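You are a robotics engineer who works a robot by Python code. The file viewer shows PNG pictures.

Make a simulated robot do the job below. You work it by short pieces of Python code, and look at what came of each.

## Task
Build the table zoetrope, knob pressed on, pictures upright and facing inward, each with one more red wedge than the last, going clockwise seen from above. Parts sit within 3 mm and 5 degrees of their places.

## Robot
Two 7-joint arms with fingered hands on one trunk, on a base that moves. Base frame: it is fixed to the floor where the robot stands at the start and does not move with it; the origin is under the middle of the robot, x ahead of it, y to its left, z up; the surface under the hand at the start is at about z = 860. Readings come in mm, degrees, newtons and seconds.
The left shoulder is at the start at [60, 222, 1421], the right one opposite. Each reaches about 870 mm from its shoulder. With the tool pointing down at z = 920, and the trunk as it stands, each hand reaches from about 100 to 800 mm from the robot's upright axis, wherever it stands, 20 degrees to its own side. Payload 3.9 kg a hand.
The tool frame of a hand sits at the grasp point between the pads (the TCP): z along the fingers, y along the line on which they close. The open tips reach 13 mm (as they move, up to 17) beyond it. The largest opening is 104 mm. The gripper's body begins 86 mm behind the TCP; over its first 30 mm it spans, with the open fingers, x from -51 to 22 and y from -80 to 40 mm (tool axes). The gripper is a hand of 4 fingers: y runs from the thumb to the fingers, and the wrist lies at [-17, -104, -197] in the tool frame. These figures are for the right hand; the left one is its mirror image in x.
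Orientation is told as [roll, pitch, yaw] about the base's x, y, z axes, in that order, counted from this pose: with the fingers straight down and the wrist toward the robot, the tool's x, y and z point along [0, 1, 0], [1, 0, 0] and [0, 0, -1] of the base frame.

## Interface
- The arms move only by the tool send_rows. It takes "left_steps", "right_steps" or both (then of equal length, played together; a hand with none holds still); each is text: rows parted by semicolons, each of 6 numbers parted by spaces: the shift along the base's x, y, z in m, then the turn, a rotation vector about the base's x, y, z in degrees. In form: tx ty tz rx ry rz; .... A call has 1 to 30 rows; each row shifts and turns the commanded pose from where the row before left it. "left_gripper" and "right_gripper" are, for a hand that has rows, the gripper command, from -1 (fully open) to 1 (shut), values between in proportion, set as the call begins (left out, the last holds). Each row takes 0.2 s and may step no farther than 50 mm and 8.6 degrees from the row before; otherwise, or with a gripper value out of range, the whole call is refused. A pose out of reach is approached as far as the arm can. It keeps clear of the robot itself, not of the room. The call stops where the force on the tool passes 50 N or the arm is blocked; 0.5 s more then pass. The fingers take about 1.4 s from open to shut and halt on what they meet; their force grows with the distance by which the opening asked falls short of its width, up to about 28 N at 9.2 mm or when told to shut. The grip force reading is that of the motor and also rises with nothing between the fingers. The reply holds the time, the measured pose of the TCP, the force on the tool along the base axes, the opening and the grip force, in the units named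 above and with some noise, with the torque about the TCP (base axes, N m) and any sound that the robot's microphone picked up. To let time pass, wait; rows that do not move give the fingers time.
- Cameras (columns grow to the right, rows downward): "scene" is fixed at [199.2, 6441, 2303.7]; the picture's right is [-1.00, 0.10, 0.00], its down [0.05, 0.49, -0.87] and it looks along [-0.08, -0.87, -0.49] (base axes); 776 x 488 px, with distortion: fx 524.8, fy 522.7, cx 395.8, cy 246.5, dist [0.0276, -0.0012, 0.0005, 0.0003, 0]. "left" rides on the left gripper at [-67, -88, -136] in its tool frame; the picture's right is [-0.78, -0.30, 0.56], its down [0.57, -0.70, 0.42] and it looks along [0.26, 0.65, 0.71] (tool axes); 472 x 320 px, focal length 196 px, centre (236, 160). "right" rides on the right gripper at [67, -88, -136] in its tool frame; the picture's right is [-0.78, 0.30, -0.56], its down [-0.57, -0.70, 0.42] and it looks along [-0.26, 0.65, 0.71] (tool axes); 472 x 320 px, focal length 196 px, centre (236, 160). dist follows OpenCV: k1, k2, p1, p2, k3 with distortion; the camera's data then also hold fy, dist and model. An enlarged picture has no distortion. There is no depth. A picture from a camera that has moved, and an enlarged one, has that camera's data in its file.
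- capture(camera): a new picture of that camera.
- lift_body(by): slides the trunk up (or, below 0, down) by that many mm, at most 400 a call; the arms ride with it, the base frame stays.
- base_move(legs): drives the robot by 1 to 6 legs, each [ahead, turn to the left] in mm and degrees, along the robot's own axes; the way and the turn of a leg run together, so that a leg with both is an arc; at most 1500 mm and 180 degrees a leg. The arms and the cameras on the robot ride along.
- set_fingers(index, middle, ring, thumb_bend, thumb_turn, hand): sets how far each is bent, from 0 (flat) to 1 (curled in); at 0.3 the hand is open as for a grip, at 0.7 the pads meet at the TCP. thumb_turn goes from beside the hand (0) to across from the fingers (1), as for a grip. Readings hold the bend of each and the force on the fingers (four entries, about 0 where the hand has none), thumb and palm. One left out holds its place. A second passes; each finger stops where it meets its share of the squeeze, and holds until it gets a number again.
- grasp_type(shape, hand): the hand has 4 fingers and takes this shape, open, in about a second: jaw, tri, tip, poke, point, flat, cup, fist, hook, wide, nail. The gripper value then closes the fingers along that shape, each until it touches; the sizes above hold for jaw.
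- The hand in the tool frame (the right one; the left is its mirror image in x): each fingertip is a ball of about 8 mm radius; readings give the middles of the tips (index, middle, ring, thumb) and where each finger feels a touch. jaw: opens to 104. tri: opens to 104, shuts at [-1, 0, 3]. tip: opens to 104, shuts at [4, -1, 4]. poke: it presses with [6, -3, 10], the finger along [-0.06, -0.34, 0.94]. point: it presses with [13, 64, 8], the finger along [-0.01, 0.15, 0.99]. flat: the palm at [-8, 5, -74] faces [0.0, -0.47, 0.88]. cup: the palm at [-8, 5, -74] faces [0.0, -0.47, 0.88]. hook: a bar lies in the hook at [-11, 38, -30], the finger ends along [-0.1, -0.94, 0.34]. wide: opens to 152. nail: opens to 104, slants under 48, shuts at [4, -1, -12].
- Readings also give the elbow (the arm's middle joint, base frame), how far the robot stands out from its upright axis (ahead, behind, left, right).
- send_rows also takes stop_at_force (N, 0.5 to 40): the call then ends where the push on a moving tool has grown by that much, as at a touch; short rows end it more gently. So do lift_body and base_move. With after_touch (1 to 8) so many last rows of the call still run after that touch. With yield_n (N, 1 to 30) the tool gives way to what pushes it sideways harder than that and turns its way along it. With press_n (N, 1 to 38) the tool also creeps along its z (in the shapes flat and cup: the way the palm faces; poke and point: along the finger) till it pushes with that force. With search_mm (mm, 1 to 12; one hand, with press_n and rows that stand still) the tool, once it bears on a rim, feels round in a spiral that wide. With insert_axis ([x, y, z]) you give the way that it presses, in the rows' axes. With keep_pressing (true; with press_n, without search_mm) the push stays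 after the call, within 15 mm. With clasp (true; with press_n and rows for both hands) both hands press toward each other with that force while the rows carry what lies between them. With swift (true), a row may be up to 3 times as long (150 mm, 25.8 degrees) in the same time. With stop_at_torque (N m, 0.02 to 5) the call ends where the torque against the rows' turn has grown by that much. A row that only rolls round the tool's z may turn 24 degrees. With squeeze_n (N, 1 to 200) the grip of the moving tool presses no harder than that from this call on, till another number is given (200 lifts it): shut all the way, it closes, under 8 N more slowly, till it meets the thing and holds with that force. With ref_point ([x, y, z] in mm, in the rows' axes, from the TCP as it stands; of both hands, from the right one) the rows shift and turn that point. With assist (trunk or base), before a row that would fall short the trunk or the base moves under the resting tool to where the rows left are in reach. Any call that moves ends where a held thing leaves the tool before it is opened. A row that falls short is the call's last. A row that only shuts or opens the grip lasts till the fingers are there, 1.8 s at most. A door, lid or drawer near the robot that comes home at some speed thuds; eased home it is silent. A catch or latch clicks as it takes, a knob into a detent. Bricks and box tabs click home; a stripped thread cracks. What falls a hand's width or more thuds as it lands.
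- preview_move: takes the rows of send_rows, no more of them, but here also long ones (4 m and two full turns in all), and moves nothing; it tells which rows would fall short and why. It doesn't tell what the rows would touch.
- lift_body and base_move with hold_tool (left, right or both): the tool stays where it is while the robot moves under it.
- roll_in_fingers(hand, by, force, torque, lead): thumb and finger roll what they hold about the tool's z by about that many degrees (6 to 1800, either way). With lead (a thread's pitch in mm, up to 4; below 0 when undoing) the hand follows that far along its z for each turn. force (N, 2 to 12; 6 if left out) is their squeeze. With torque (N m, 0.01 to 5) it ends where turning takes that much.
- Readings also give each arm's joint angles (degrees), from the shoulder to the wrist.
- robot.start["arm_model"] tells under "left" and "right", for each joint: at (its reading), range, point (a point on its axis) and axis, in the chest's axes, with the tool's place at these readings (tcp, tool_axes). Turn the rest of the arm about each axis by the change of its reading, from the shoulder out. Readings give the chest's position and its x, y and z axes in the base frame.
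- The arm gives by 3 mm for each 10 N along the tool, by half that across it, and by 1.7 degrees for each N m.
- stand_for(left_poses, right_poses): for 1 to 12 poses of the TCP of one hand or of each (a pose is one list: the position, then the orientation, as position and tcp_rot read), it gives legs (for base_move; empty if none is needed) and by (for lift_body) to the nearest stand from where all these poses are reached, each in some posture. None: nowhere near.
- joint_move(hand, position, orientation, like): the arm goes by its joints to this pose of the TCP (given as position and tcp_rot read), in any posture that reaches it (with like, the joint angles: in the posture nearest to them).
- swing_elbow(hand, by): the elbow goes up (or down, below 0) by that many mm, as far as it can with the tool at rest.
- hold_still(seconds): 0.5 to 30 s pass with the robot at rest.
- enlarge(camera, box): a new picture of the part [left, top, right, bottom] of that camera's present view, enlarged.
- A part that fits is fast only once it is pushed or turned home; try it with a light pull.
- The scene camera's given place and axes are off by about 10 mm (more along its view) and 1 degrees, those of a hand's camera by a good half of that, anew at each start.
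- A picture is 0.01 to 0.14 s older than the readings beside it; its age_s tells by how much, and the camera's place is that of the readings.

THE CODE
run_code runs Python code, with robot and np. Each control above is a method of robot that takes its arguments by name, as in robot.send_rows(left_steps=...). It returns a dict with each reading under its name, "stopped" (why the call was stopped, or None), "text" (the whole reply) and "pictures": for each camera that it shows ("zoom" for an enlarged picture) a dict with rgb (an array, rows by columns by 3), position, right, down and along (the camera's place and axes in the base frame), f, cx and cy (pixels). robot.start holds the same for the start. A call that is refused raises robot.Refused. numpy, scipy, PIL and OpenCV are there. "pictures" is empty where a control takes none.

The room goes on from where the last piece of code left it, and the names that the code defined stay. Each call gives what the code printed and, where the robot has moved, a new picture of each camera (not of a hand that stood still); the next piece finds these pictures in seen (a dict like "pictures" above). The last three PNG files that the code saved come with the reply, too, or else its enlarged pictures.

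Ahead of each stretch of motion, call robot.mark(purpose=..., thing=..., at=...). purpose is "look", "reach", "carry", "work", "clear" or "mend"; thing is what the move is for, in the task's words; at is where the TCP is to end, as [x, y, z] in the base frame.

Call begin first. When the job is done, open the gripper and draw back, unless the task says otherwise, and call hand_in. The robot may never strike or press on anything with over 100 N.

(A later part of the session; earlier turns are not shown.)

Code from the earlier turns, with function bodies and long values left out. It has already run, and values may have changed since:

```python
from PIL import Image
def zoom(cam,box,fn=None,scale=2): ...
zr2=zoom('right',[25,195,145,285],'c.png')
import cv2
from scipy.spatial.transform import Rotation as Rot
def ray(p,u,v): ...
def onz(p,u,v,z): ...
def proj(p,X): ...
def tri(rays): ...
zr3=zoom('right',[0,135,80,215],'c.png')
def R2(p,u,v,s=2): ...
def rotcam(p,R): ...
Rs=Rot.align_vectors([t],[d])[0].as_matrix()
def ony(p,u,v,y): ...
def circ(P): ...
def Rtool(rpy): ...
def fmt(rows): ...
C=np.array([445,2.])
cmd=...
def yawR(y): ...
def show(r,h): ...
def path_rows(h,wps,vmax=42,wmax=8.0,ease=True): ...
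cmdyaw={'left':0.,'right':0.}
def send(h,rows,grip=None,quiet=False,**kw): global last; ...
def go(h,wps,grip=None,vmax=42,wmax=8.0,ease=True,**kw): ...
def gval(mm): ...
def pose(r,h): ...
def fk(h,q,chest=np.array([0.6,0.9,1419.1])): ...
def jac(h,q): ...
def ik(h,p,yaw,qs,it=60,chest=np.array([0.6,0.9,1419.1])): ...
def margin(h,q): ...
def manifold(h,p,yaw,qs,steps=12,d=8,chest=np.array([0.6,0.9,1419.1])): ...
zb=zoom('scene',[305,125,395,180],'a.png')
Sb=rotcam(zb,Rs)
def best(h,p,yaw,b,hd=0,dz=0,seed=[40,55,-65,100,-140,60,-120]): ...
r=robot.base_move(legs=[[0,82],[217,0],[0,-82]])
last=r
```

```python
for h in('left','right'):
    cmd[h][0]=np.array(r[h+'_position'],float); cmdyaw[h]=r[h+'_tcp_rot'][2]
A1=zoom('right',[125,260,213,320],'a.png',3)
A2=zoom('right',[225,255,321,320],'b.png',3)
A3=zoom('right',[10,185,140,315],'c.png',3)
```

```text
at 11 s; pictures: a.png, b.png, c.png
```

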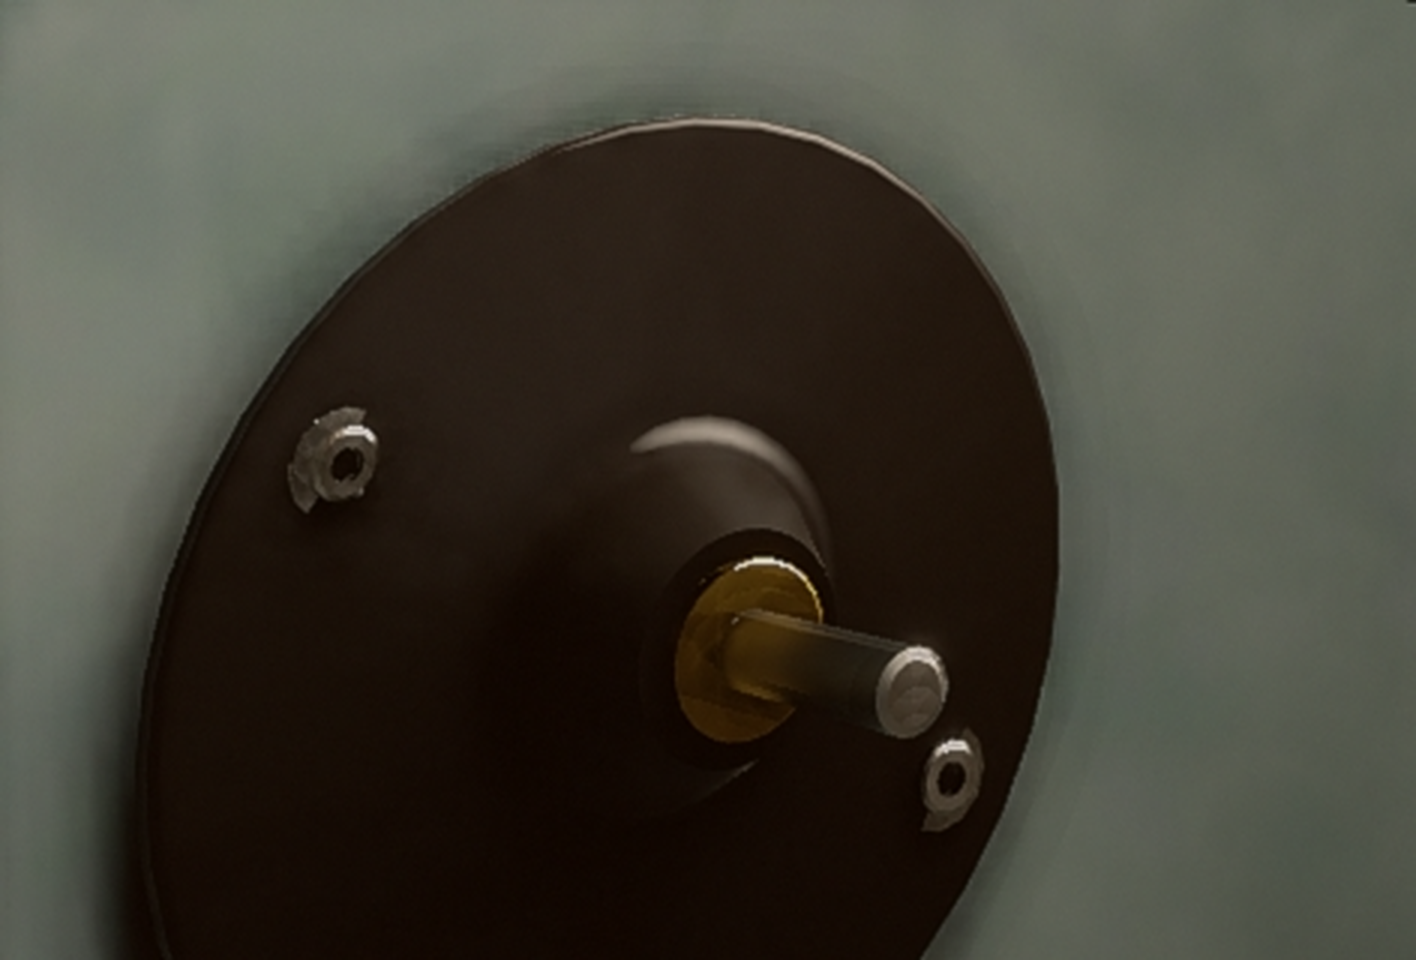

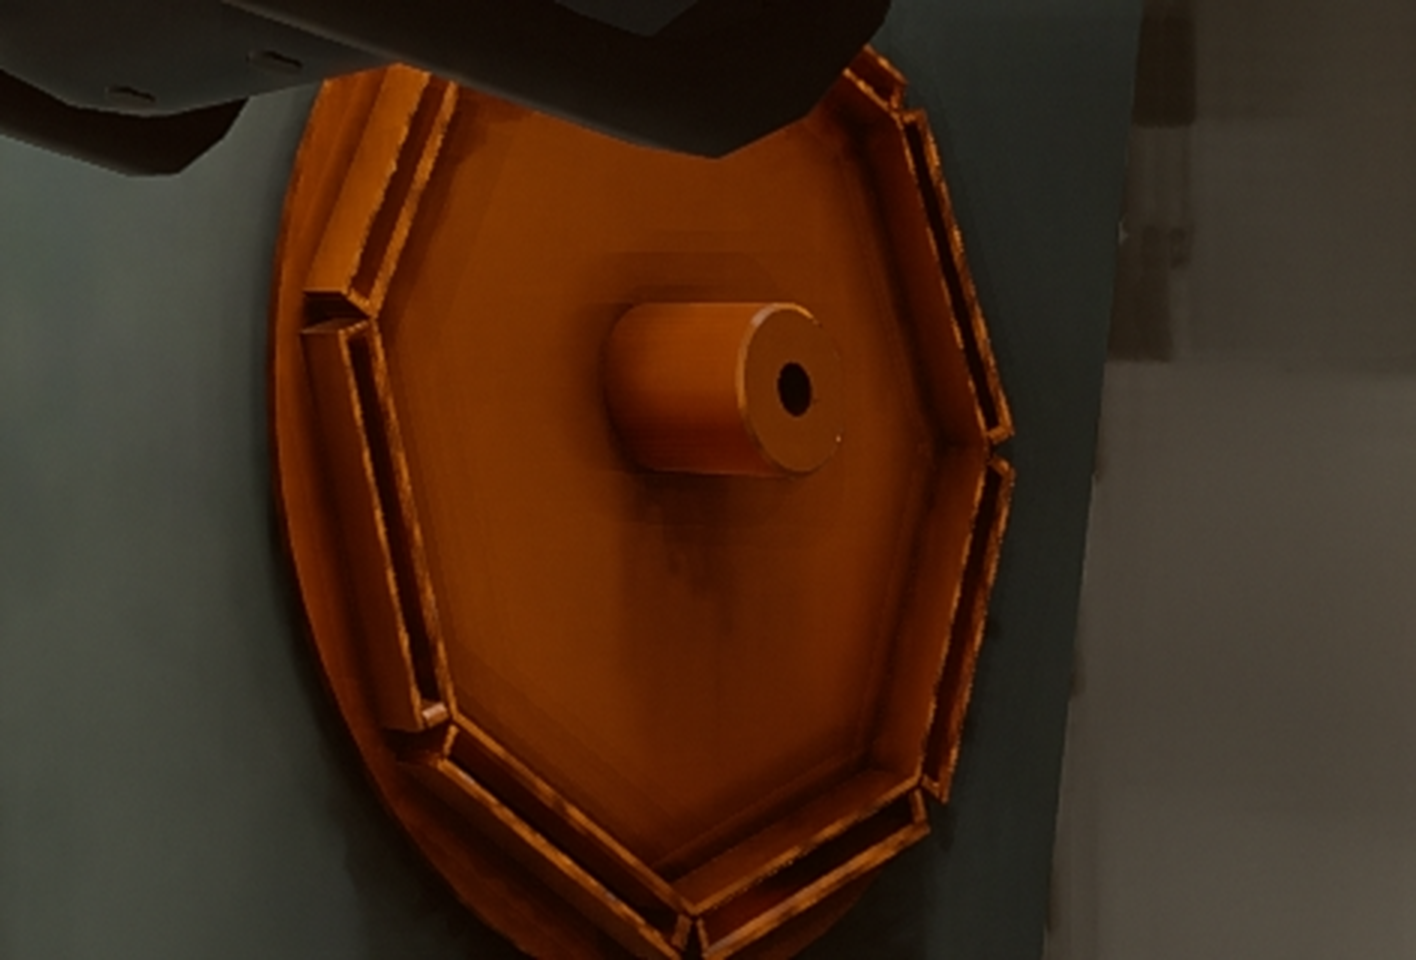

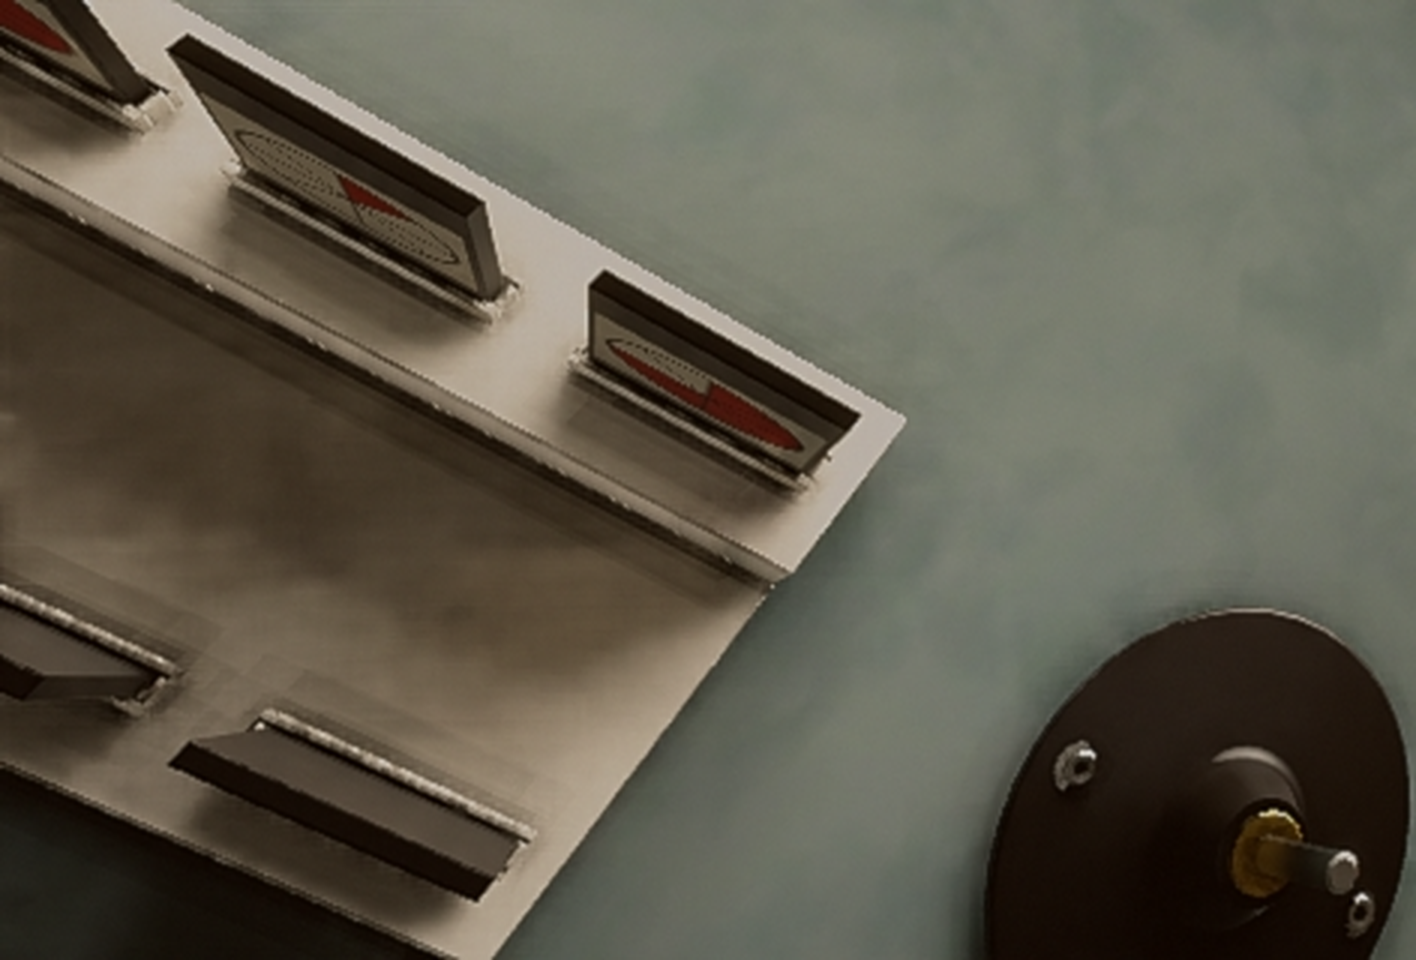

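```python
A4=zoom('left',[335,215,445,290],'a.png',3)
A5=zoom('left',[305,140,455,240],'b.png',3)
A6=zoom('right',[60,210,135,270],'c.png',3)
```

```text
at 11 s; pictures: a.png, b.png, c.png
```

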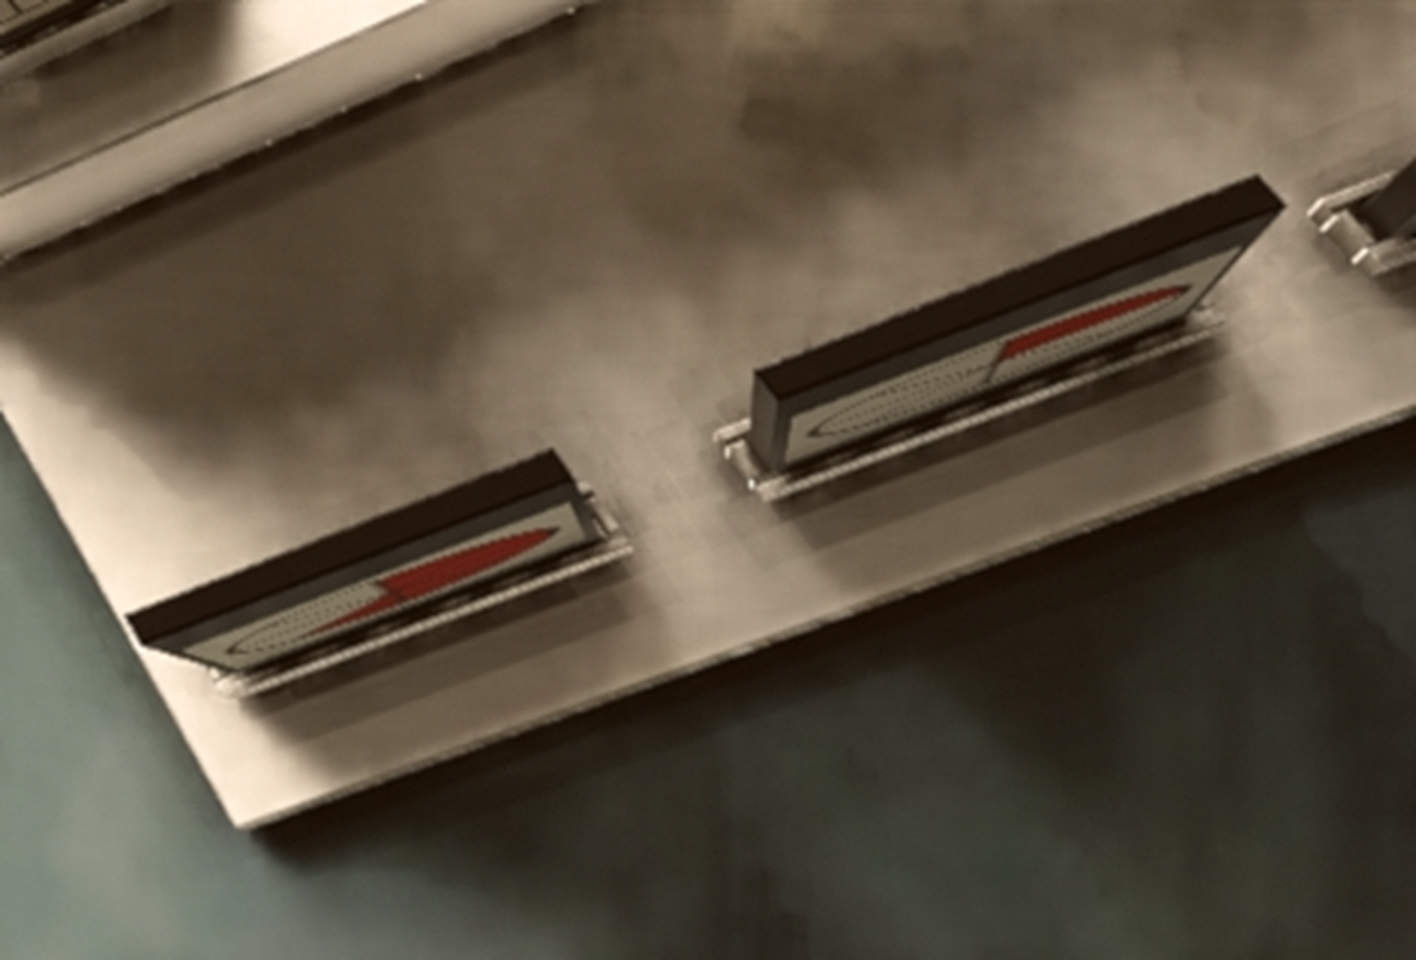

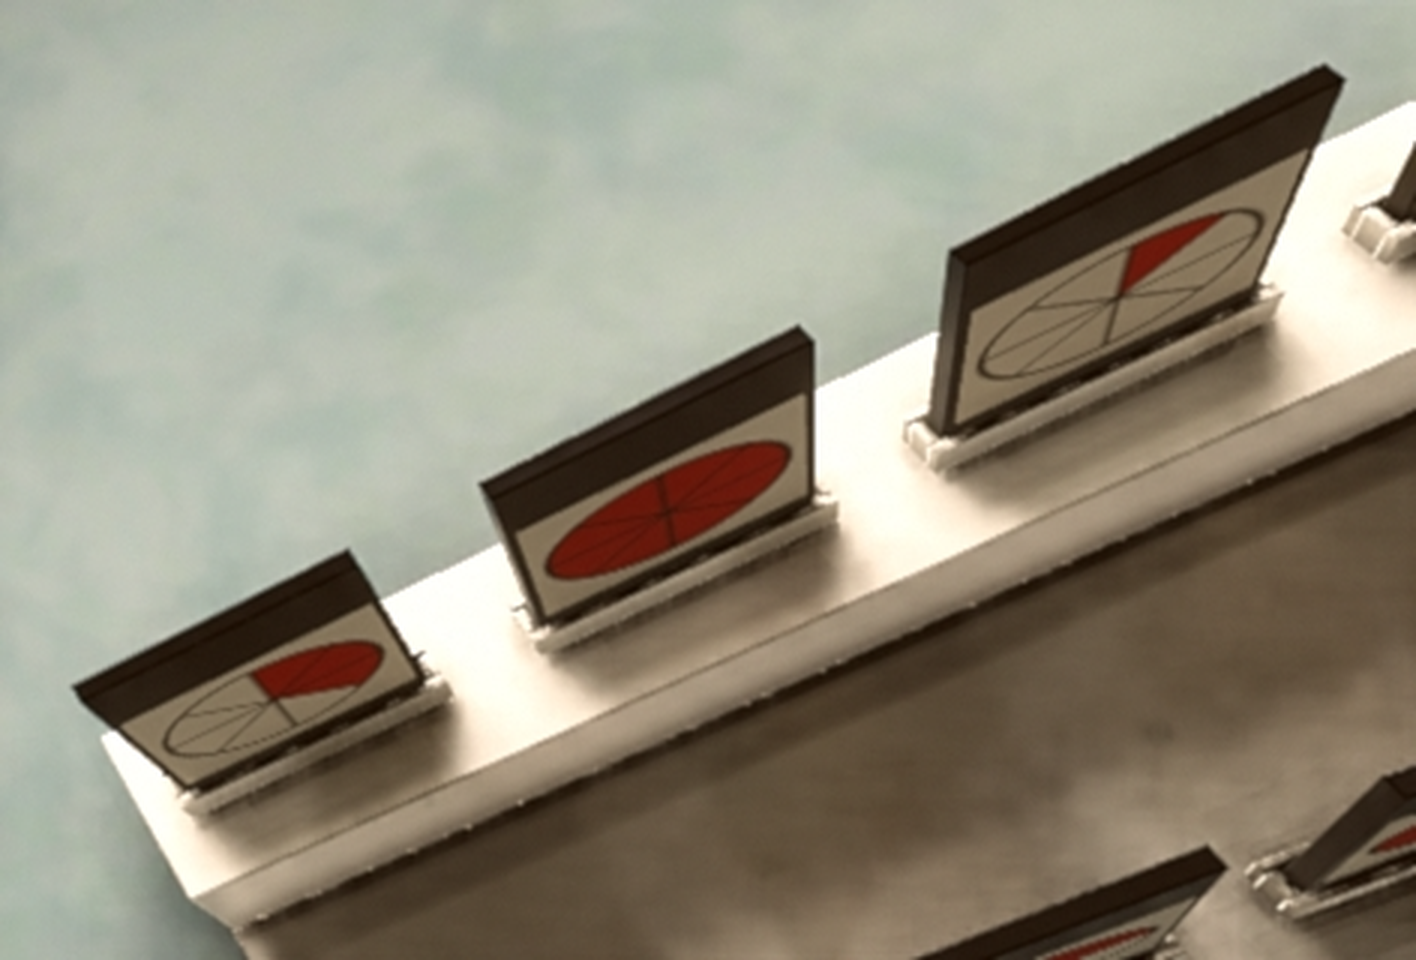

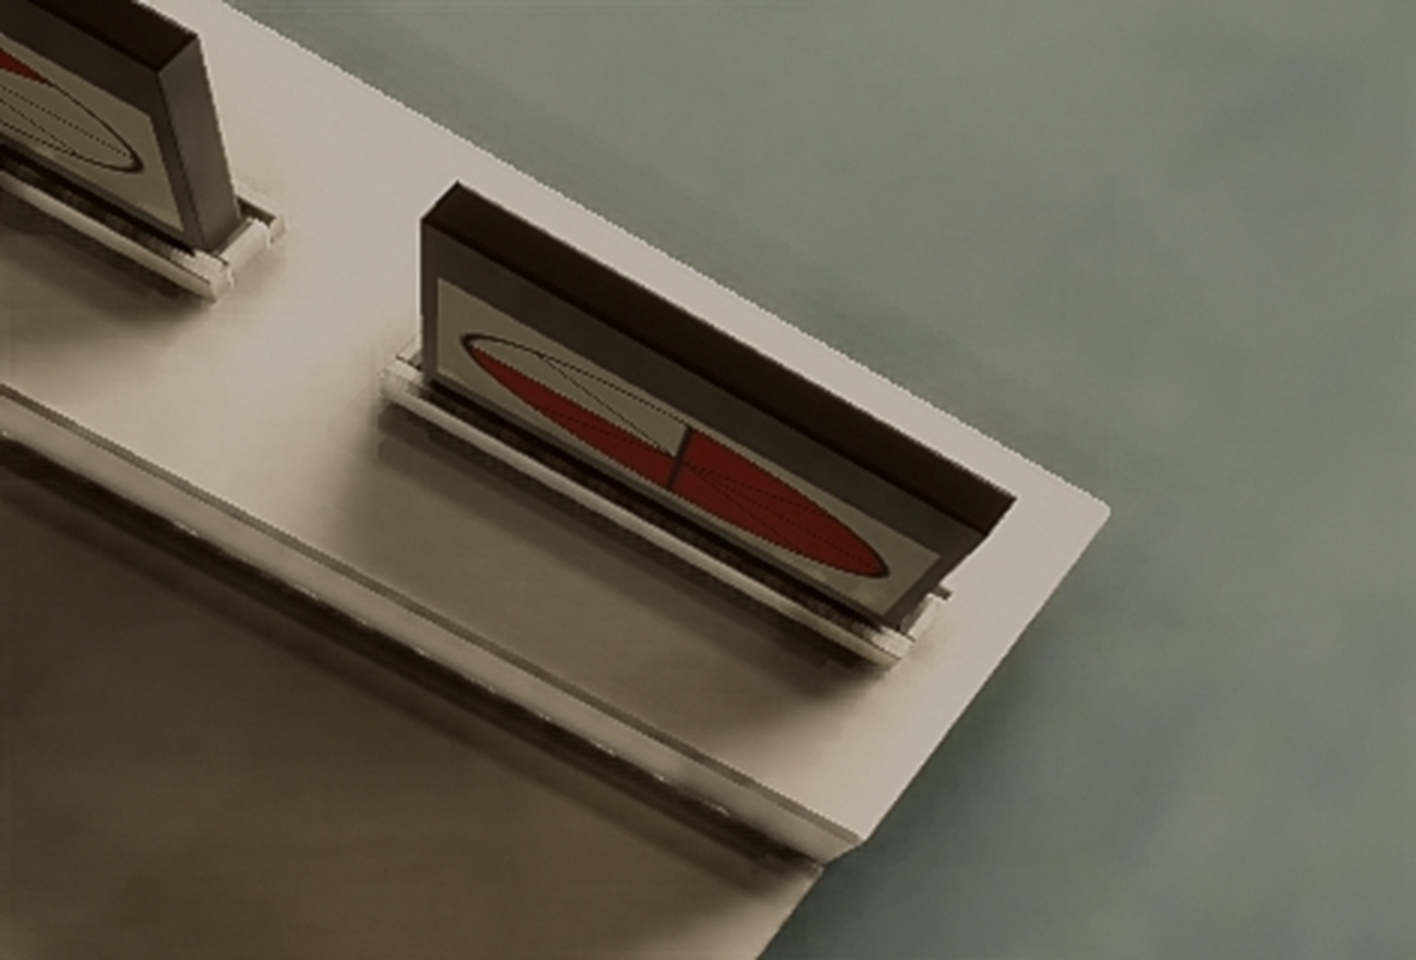

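```python
robot.mark(purpose='reach',thing='drum',at=[570,-270,885])
rows=path_rows('right',[((562,-262,985),-25),((570,-270,885),-25)])
print(robot.preview_move(right_steps=fmt(rows))['text'])
r=go('right',[((535,-25,1120),-10)]); V3=r
def look(X,half,fn,cam='right',scale=3,p=None):
    p=p or last['pictures'].get(cam) or seen[cam]
    u,v=proj(p,np.array(X,float))[0]
    w=half*1.475
    l=min(max(u-w,0),472-2*w);t=min(max(v-half,0),320-2*half)
    return zoom(cam,[int(round(l)),int(round(t)),int(round(l+2*w)),int(round(t+2*half))],fn,scale)
B1=look((445,2,910),48,'a.png')
B2=look((570,-270,880),48,'b.png')
```

```text
every row is in reach
right fingertips at the last pose, as now bent (base frame): [[608.0, -278.0, 881.0], [600.0, -297.0, 881.0], [551.0, -295.0, 940.0], [533.0, -254.0, 883.0]]
t 11.9 stopped None
  position [532.1, -26.9, 1117.9]
  tcp_rot [0.0, 0.2, -9.7]
  force [-1.1, 0.1, -0.5]
  ft_torque [-0.01, 0.0, -0.02]
  opening 62.3
  grip_force 0.1
  finger forces [0.0, 0.1, 0.1, 0.0, 0.0, 0.0]
  fingertips [[10.2, 38.2, 4.2], [-11.0, 40.0, 4.5], [-30.2, -6.4, -54.2], [-0.1, -39.3, 3.2]]
  joint angles [11.5, 60.5, -14.9, 121.5, -142.5, 77.2, -132.9]
  elbow [176.6, -258.5, 1282.3]
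  ["right joints allow a turn about the tool's z of: [50.0, -30.0]", 'stops so far: 1']
at 12 s; pictures: scene, right, a.png, b.png
```

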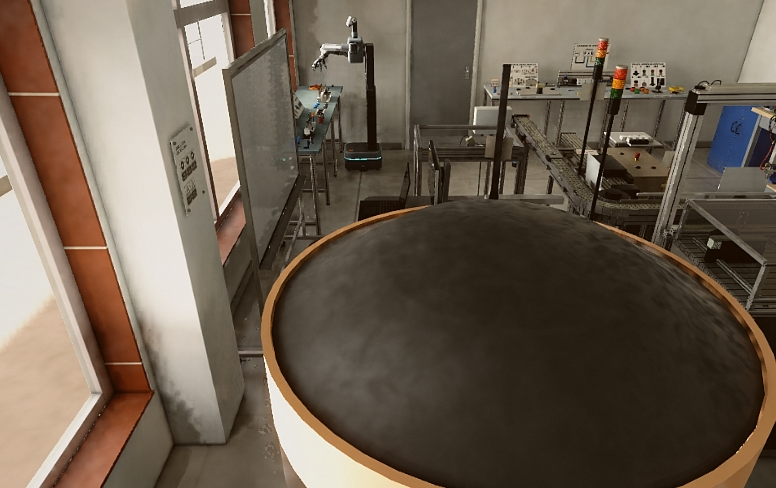

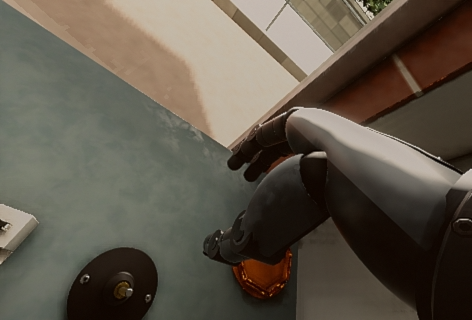

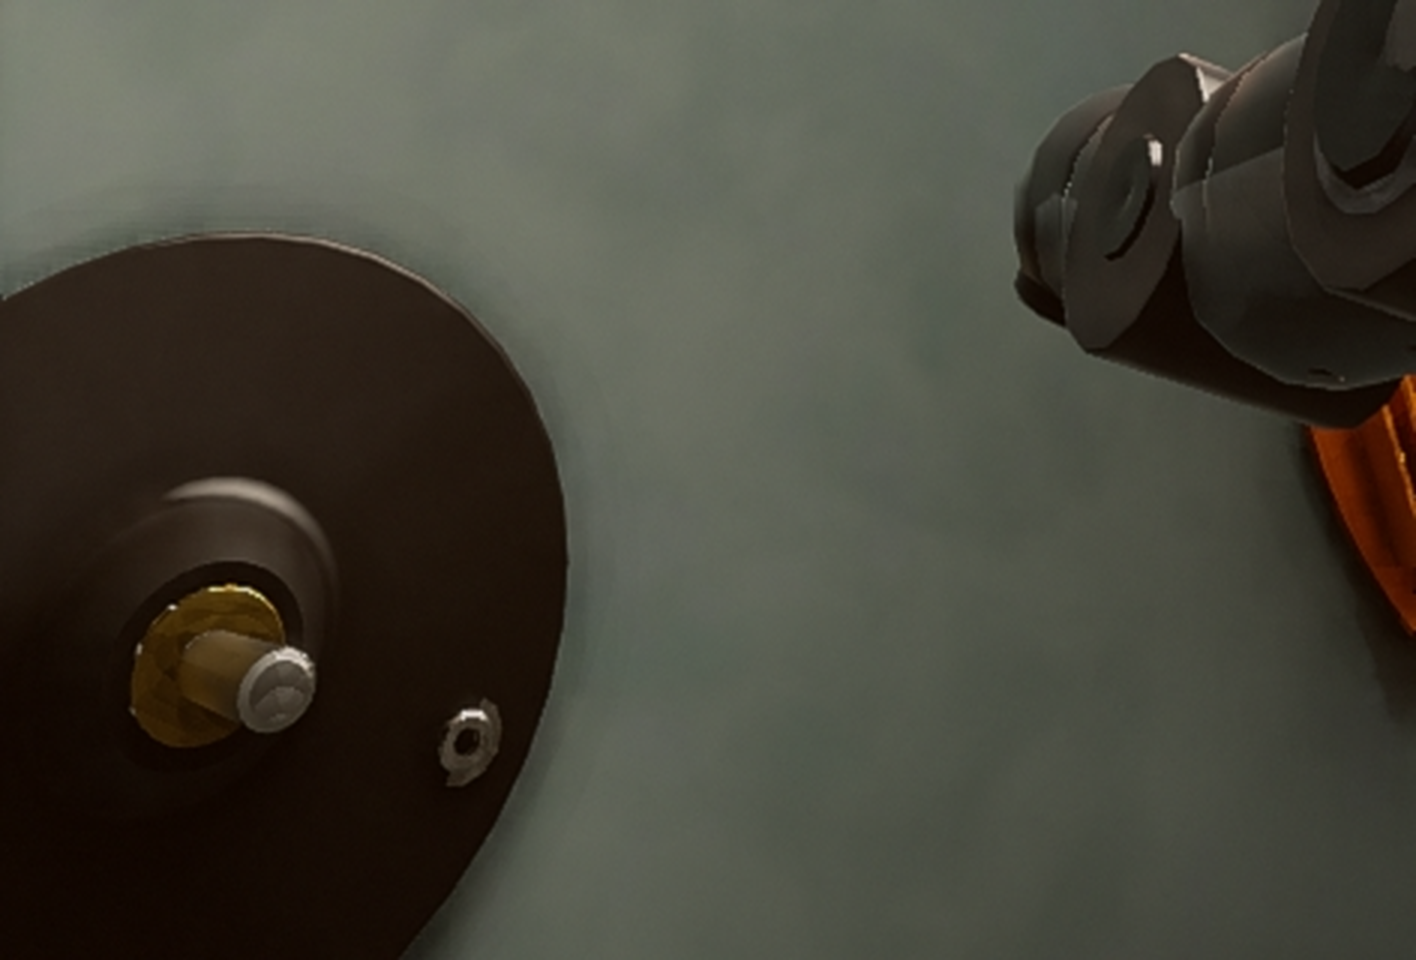

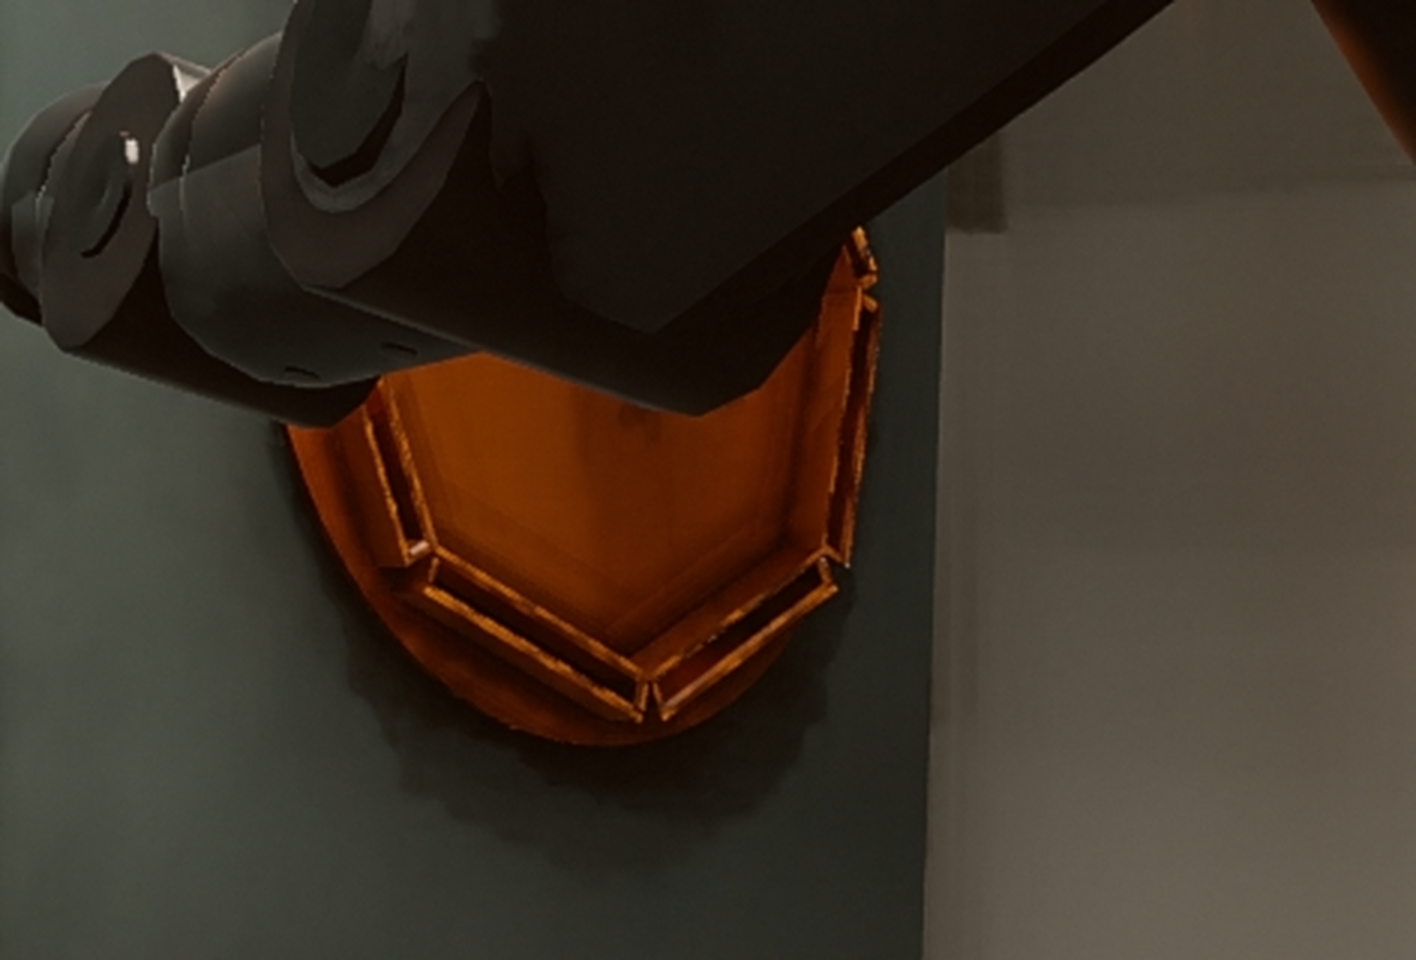

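```python
print(V3['pictures'].keys())
def look(X,half,fn,cam='right',scale=3):
    p=robot.capture(camera=cam)['pictures'][cam]
    u,v=proj(p,np.array(X,float))[0]
    w=half*1.475
    l=min(max(u-w,0),472-2*w);t=min(max(v-half,0),320-2*half)
    return zoom(cam,[int(round(l)),int(round(t)),int(round(l+2*w)),int(round(t+2*half))],fn,scale)
B3=zoom('right',[70,260,158,320],'a.png',3)
B4=zoom('right',[0,200,103,270],'b.png',3)
for p in (B1,B2,B3,B4): print(p['position'],p['along'],p['right'])
```

```text
dict_keys([])
[ 456.3   54.1 1255.1] [ 0.59 -0.37 -0.72] [ 0.16 -0.82  0.56]
[ 456.3   54.1 1255.1] [ 0.59 -0.37 -0.72] [ 0.16 -0.82  0.56]
[ 456.3   54.1 1255.1] [ 0.59 -0.37 -0.72] [ 0.16 -0.82  0.56]
[ 456.3   54.1 1255.1] [ 0.59 -0.37 -0.72] [ 0.16 -0.82  0.56]
at 12 s; pictures: a.png, b.png
```

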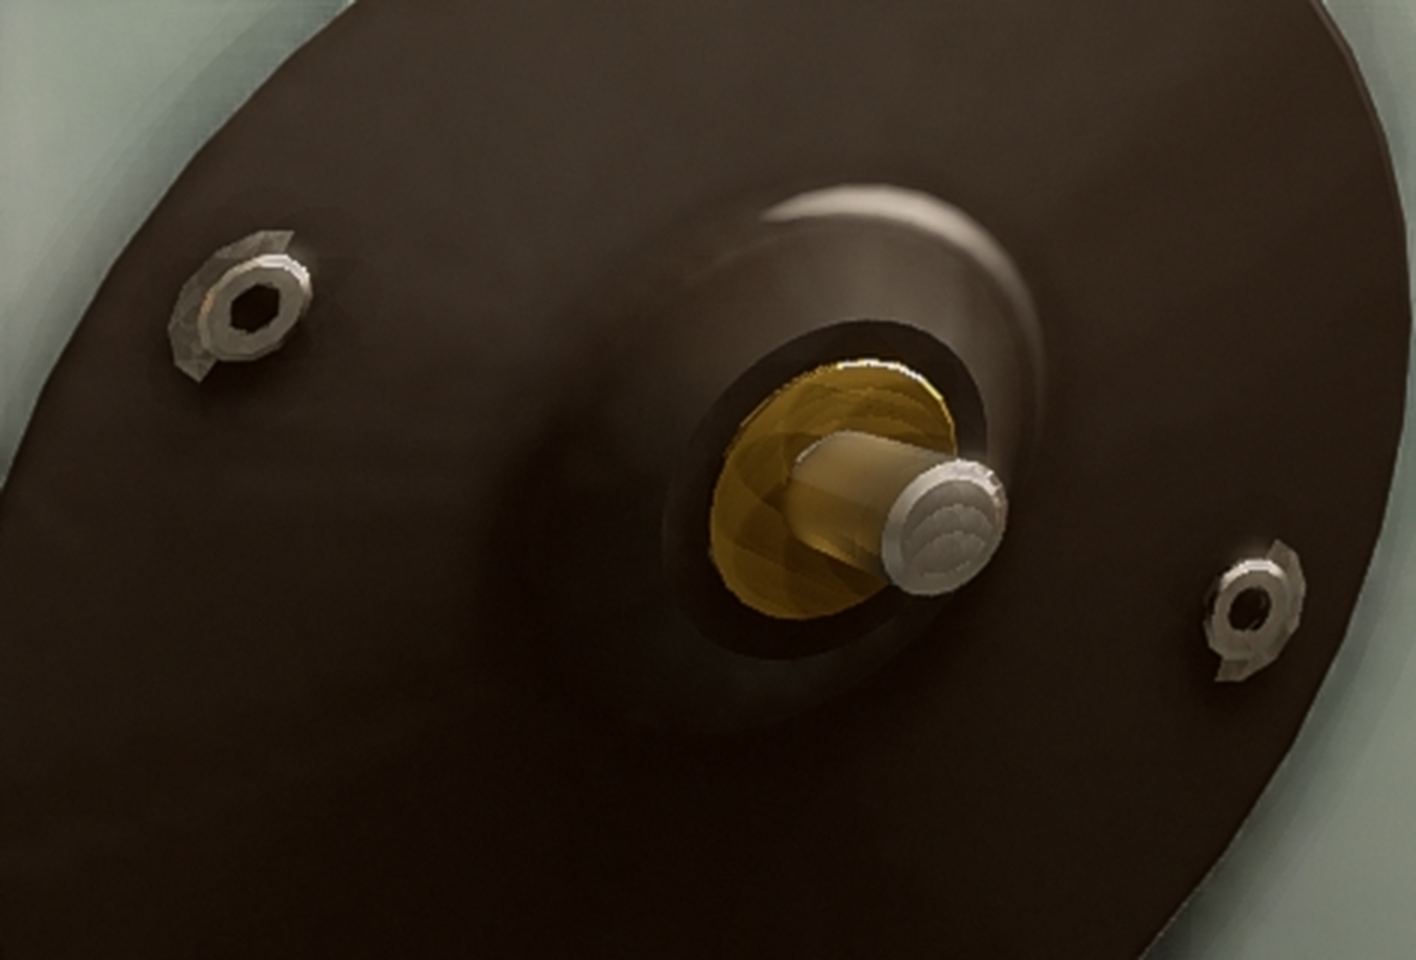

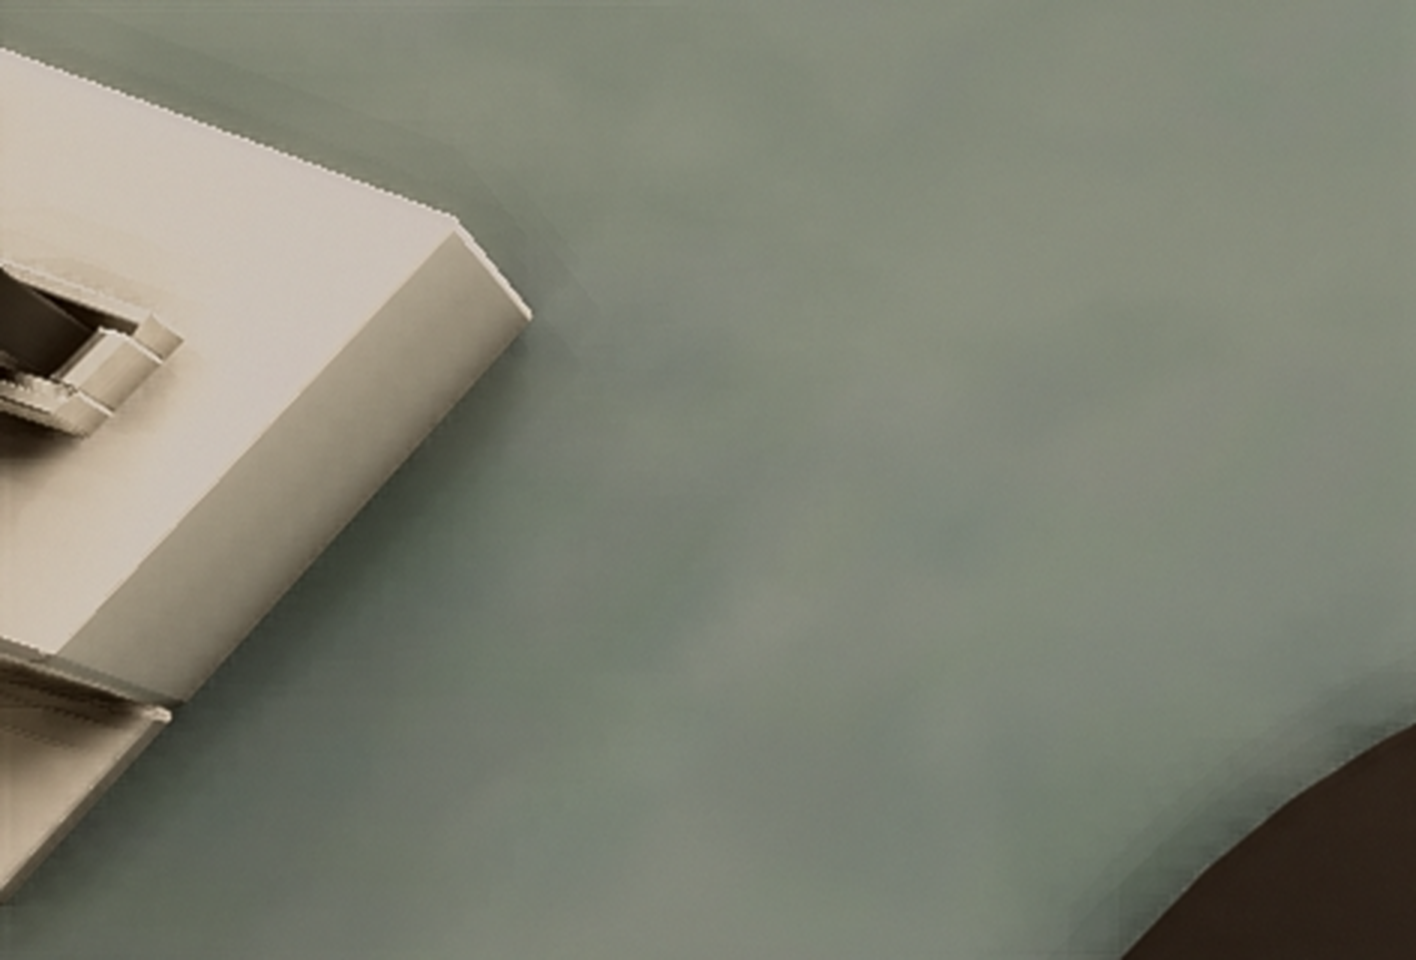

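```python
r=go('right',[((568,-263,965),-28)]); V4=r
C1=look((570,-270,880),80,'a.png')
C2=look((570,-270,895),32,'b.png')
```

```text
t 14.5 stopped None
  position [567.1, -263.4, 965.3]
  tcp_rot [0.1, 0.4, -27.6]
  force [0.1, 0.1, 0.3]
  ft_torque [0.01, -0.02, 0.0]
  opening 62.3
  grip_force 0.2
  finger forces [0.0, 0.0, 0.0, 0.0, 0.0, 0.1]
  fingertips [[9.7, 39.4, 3.2], [-11.0, 40.0, 4.5], [-30.2, -6.4, -54.2], [-0.1, -39.3, 3.2]]
  joint angles [3.5, 59.6, -12.7, 81.8, -140.8, 46.6, -143.1]
  elbow [139.5, -256.0, 1268.2]
  ["right joints allow a turn about the tool's z of: [130.0, -20.0]", 'stops so far: 1']
at 15 s; pictures: scene, right, a.png, b.png
```

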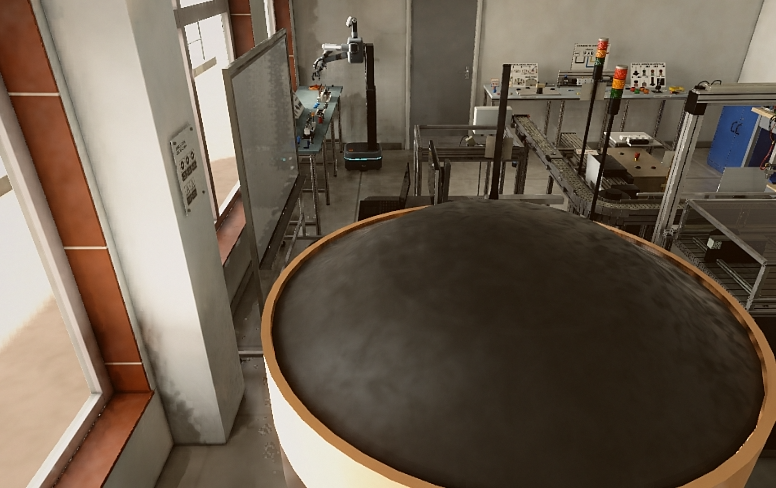

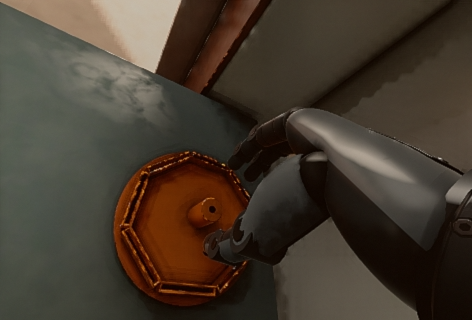

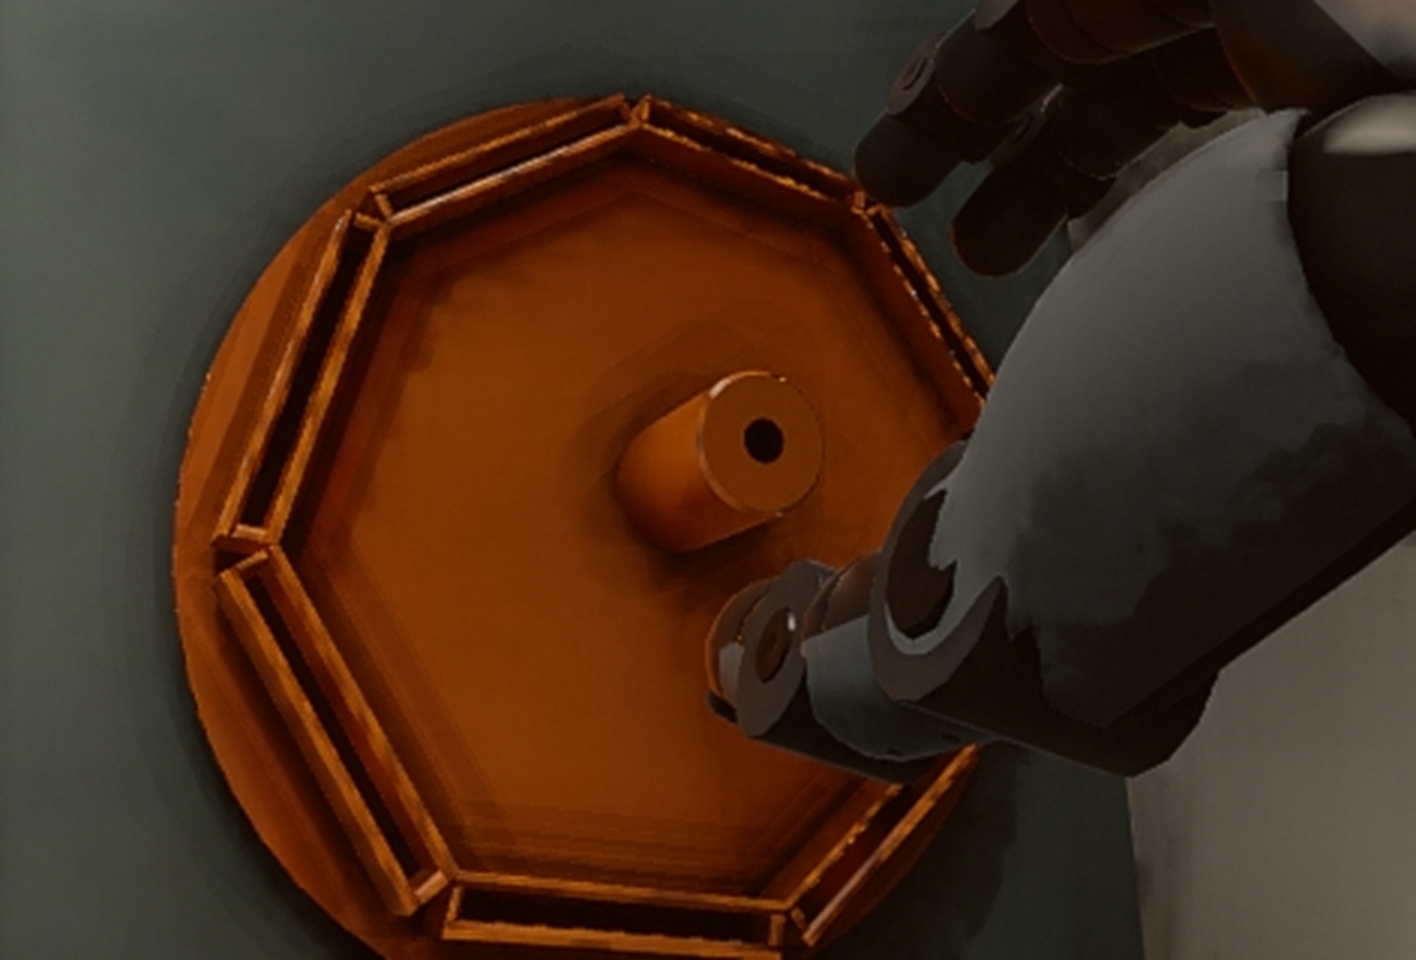

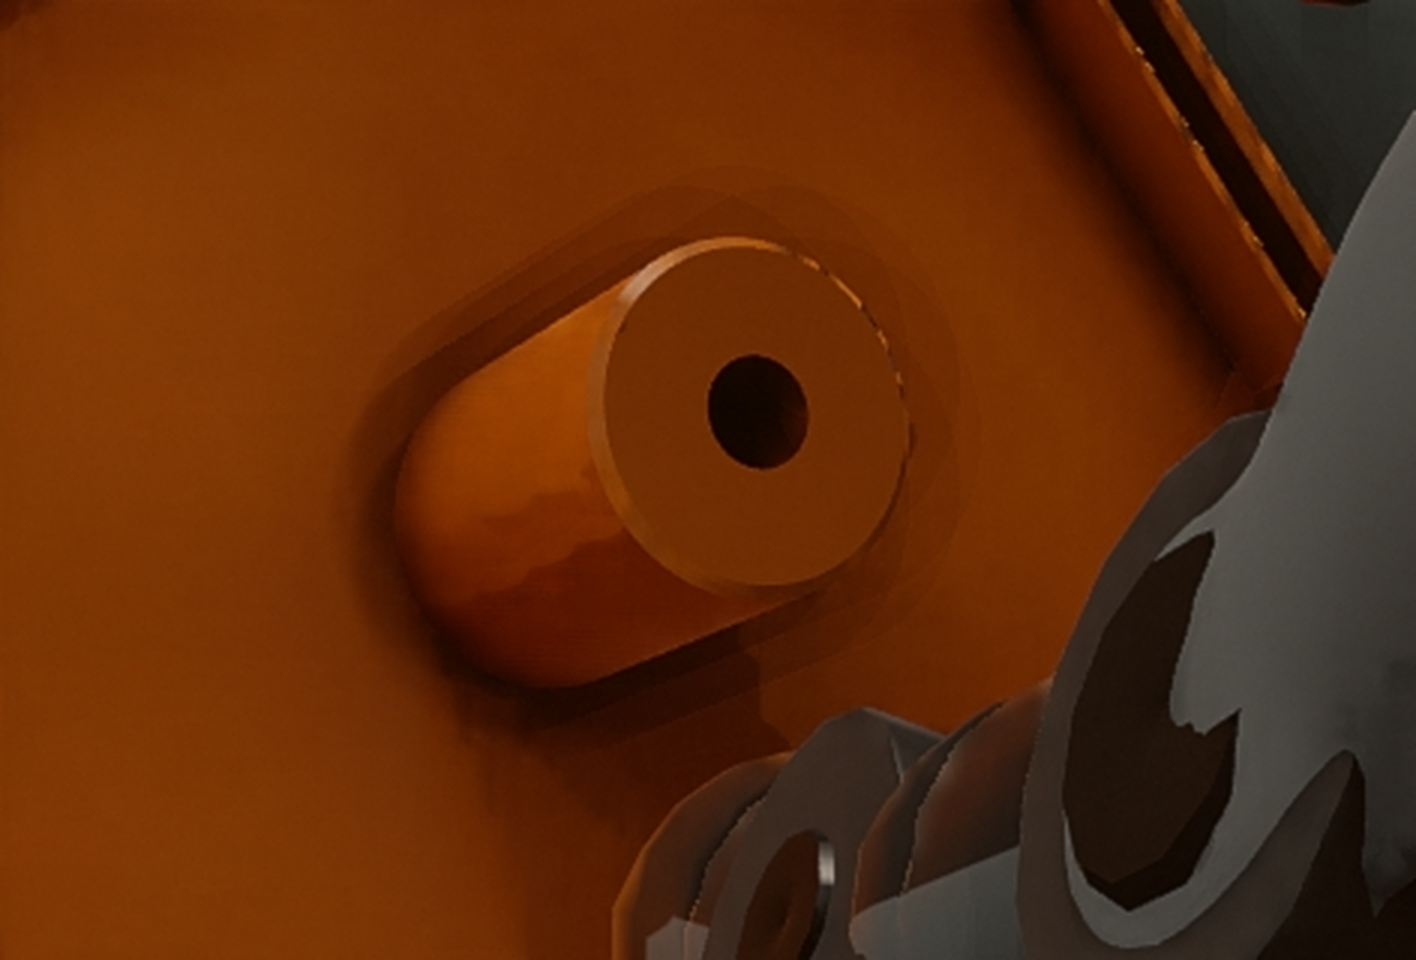

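```python
def corr(p,x,odo=None):
    """x: 3 rot (rad, camera frame), 3 trans (mm, camera frame)"""
    Rc=np.stack([p['right'],p['down'],p['along']],1)
    U,_,Vt=np.linalg.svd(Rc);Rc=U@Vt
    pos=np.array(p['position'],float)+Rc@x[3:6]; Rc=Rc@Rot.from_rotvec(x[:3]).as_matrix()
    if odo is not None:
        Ro=Rot.from_rotvec([0,0,odo[2]]).as_matrix();c=np.array([450,0,0.]);pos=Ro@(pos-c)+c+[odo[0],odo[1],0];Rc=Ro@Rc
    q=dict(p);q['position']=pos;q['right'],q['down'],q['along']=Rc.T
    return q
for uv in [(385,226),(274,546),(453,873),(790,905),(637,124),(862,207)]:
    X=onz(C1,uv[0]/3,uv[1]/3,878);print(uv,X,np.degrees(np.arctan2(X[1]+270,X[0]-573))%360)
OBS=[] # (pic,scale,u,v,name,group)
def add(p,s,g,**k):
    for n,(u,v) in k.items(): OBS.append((p,s,u,v,n,g))
add(zr2,2,0,sp=(471,252),wa=(467,290),s1=(306,214),s2=(617,399))
add(zr3,2,0,r1=(287,291),r2=(97,415))
add(A1,3,1,sp=(914,692),wa=(750,650),s1=(347,464),s2=(951,779))
add(A2,3,1,v2=(372,313),v3=(453,716),v4=(692,910),v5=(920,782),v6=(988,448),v7=(900,115),hub=(794,389))
add(A6,3,1,r1=(1112,510),r2=(866,840))
add(B3,3,2,sp=(947,528),wa=(833,489),s1=(255,306),s2=(1249,608))
add(B4,3,2,r1=(457,220),r2=(52,655))
add(B2,3,2,v3=(435,546),v4=(646,676),v5=(826,549),v6=(862,288))
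add(C2,3,3,hub=(758,411))
add(C1,3,3,v1=(385,226),v2=(274,546),v3=(453,873),v4=(790,905),v0=(637,124),v7=(862,207))
def tool_cam(p,r,h='right'):
    t,R=pose(r,h);q=dict(p);q['position']=R.T@(p['position']-t)
    for k in('right','down','along'):q[k]=R.T@p[k]
    return q
Tc=tool_cam(C1,V4);print(Tc['position'],Tc['right'],Tc['down'],Tc['along'])
print(proj(Tc,np.array(V4['right_fingertips']))*3)
```

```text
(385, 226) [ 617.09 -203.74  878.  ] 56.35832586378583
(274, 546) [ 558.02 -192.31  878.  ] 100.91037092754617
(453, 873) [ 507.74 -224.65  878.  ] 145.2017668562332
(790, 905) [ 494.97 -285.22  878.  ] 191.03623380057581
(637, 124) [ 650.31 -254.56  878.  ] 11.291498649334162
(862, 207) [ 639.47 -314.13  878.  ] 326.4168440516947
[  66.99  -89.11 -136.46] [-0.78  0.29 -0.56] [-0.57 -0.7   0.43] [-0.26  0.65  0.71]
[[ 933.01  157.49]
 [1021.17  225.76]
 [1365.89  422.67]
 [ 819.23  639.24]]
at 15 s; pictures: none, as the robot has not moved
```

```python
C3=zoom('right',[212,135,286,185],None)
def bright(p,fn,scale=3,g=0.55,marks=None,lines=None):
    a=(255*(p['rgb']/255.)**g).astype(np.uint8)
    a=cv2.resize(a,None,fx=scale,fy=scale,interpolation=cv2.INTER_CUBIC)
    for m in (marks if marks is not None else []):
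        cv2.drawMarker(a,(int(round(m[0]*scale-.5)),int(round(m[1]*scale-.5))),(0,255,0),cv2.MARKER_CROSS,14,1)
    for L in (lines or []):
        cv2.polylines(a,[np.round((np.array(L)*scale-.5)*16).astype(np.int32)],False,(0,255,255),1,cv2.LINE_AA,4)
    Image.fromarray(a).save(fn)
bright(C3,'a.png',marks=proj(tool_cam(C3,V4),np.array(V4['right_fingertips'])))
print(C3['f'])
```

```text
1250.1
at 15 s; pictures: a.png
```

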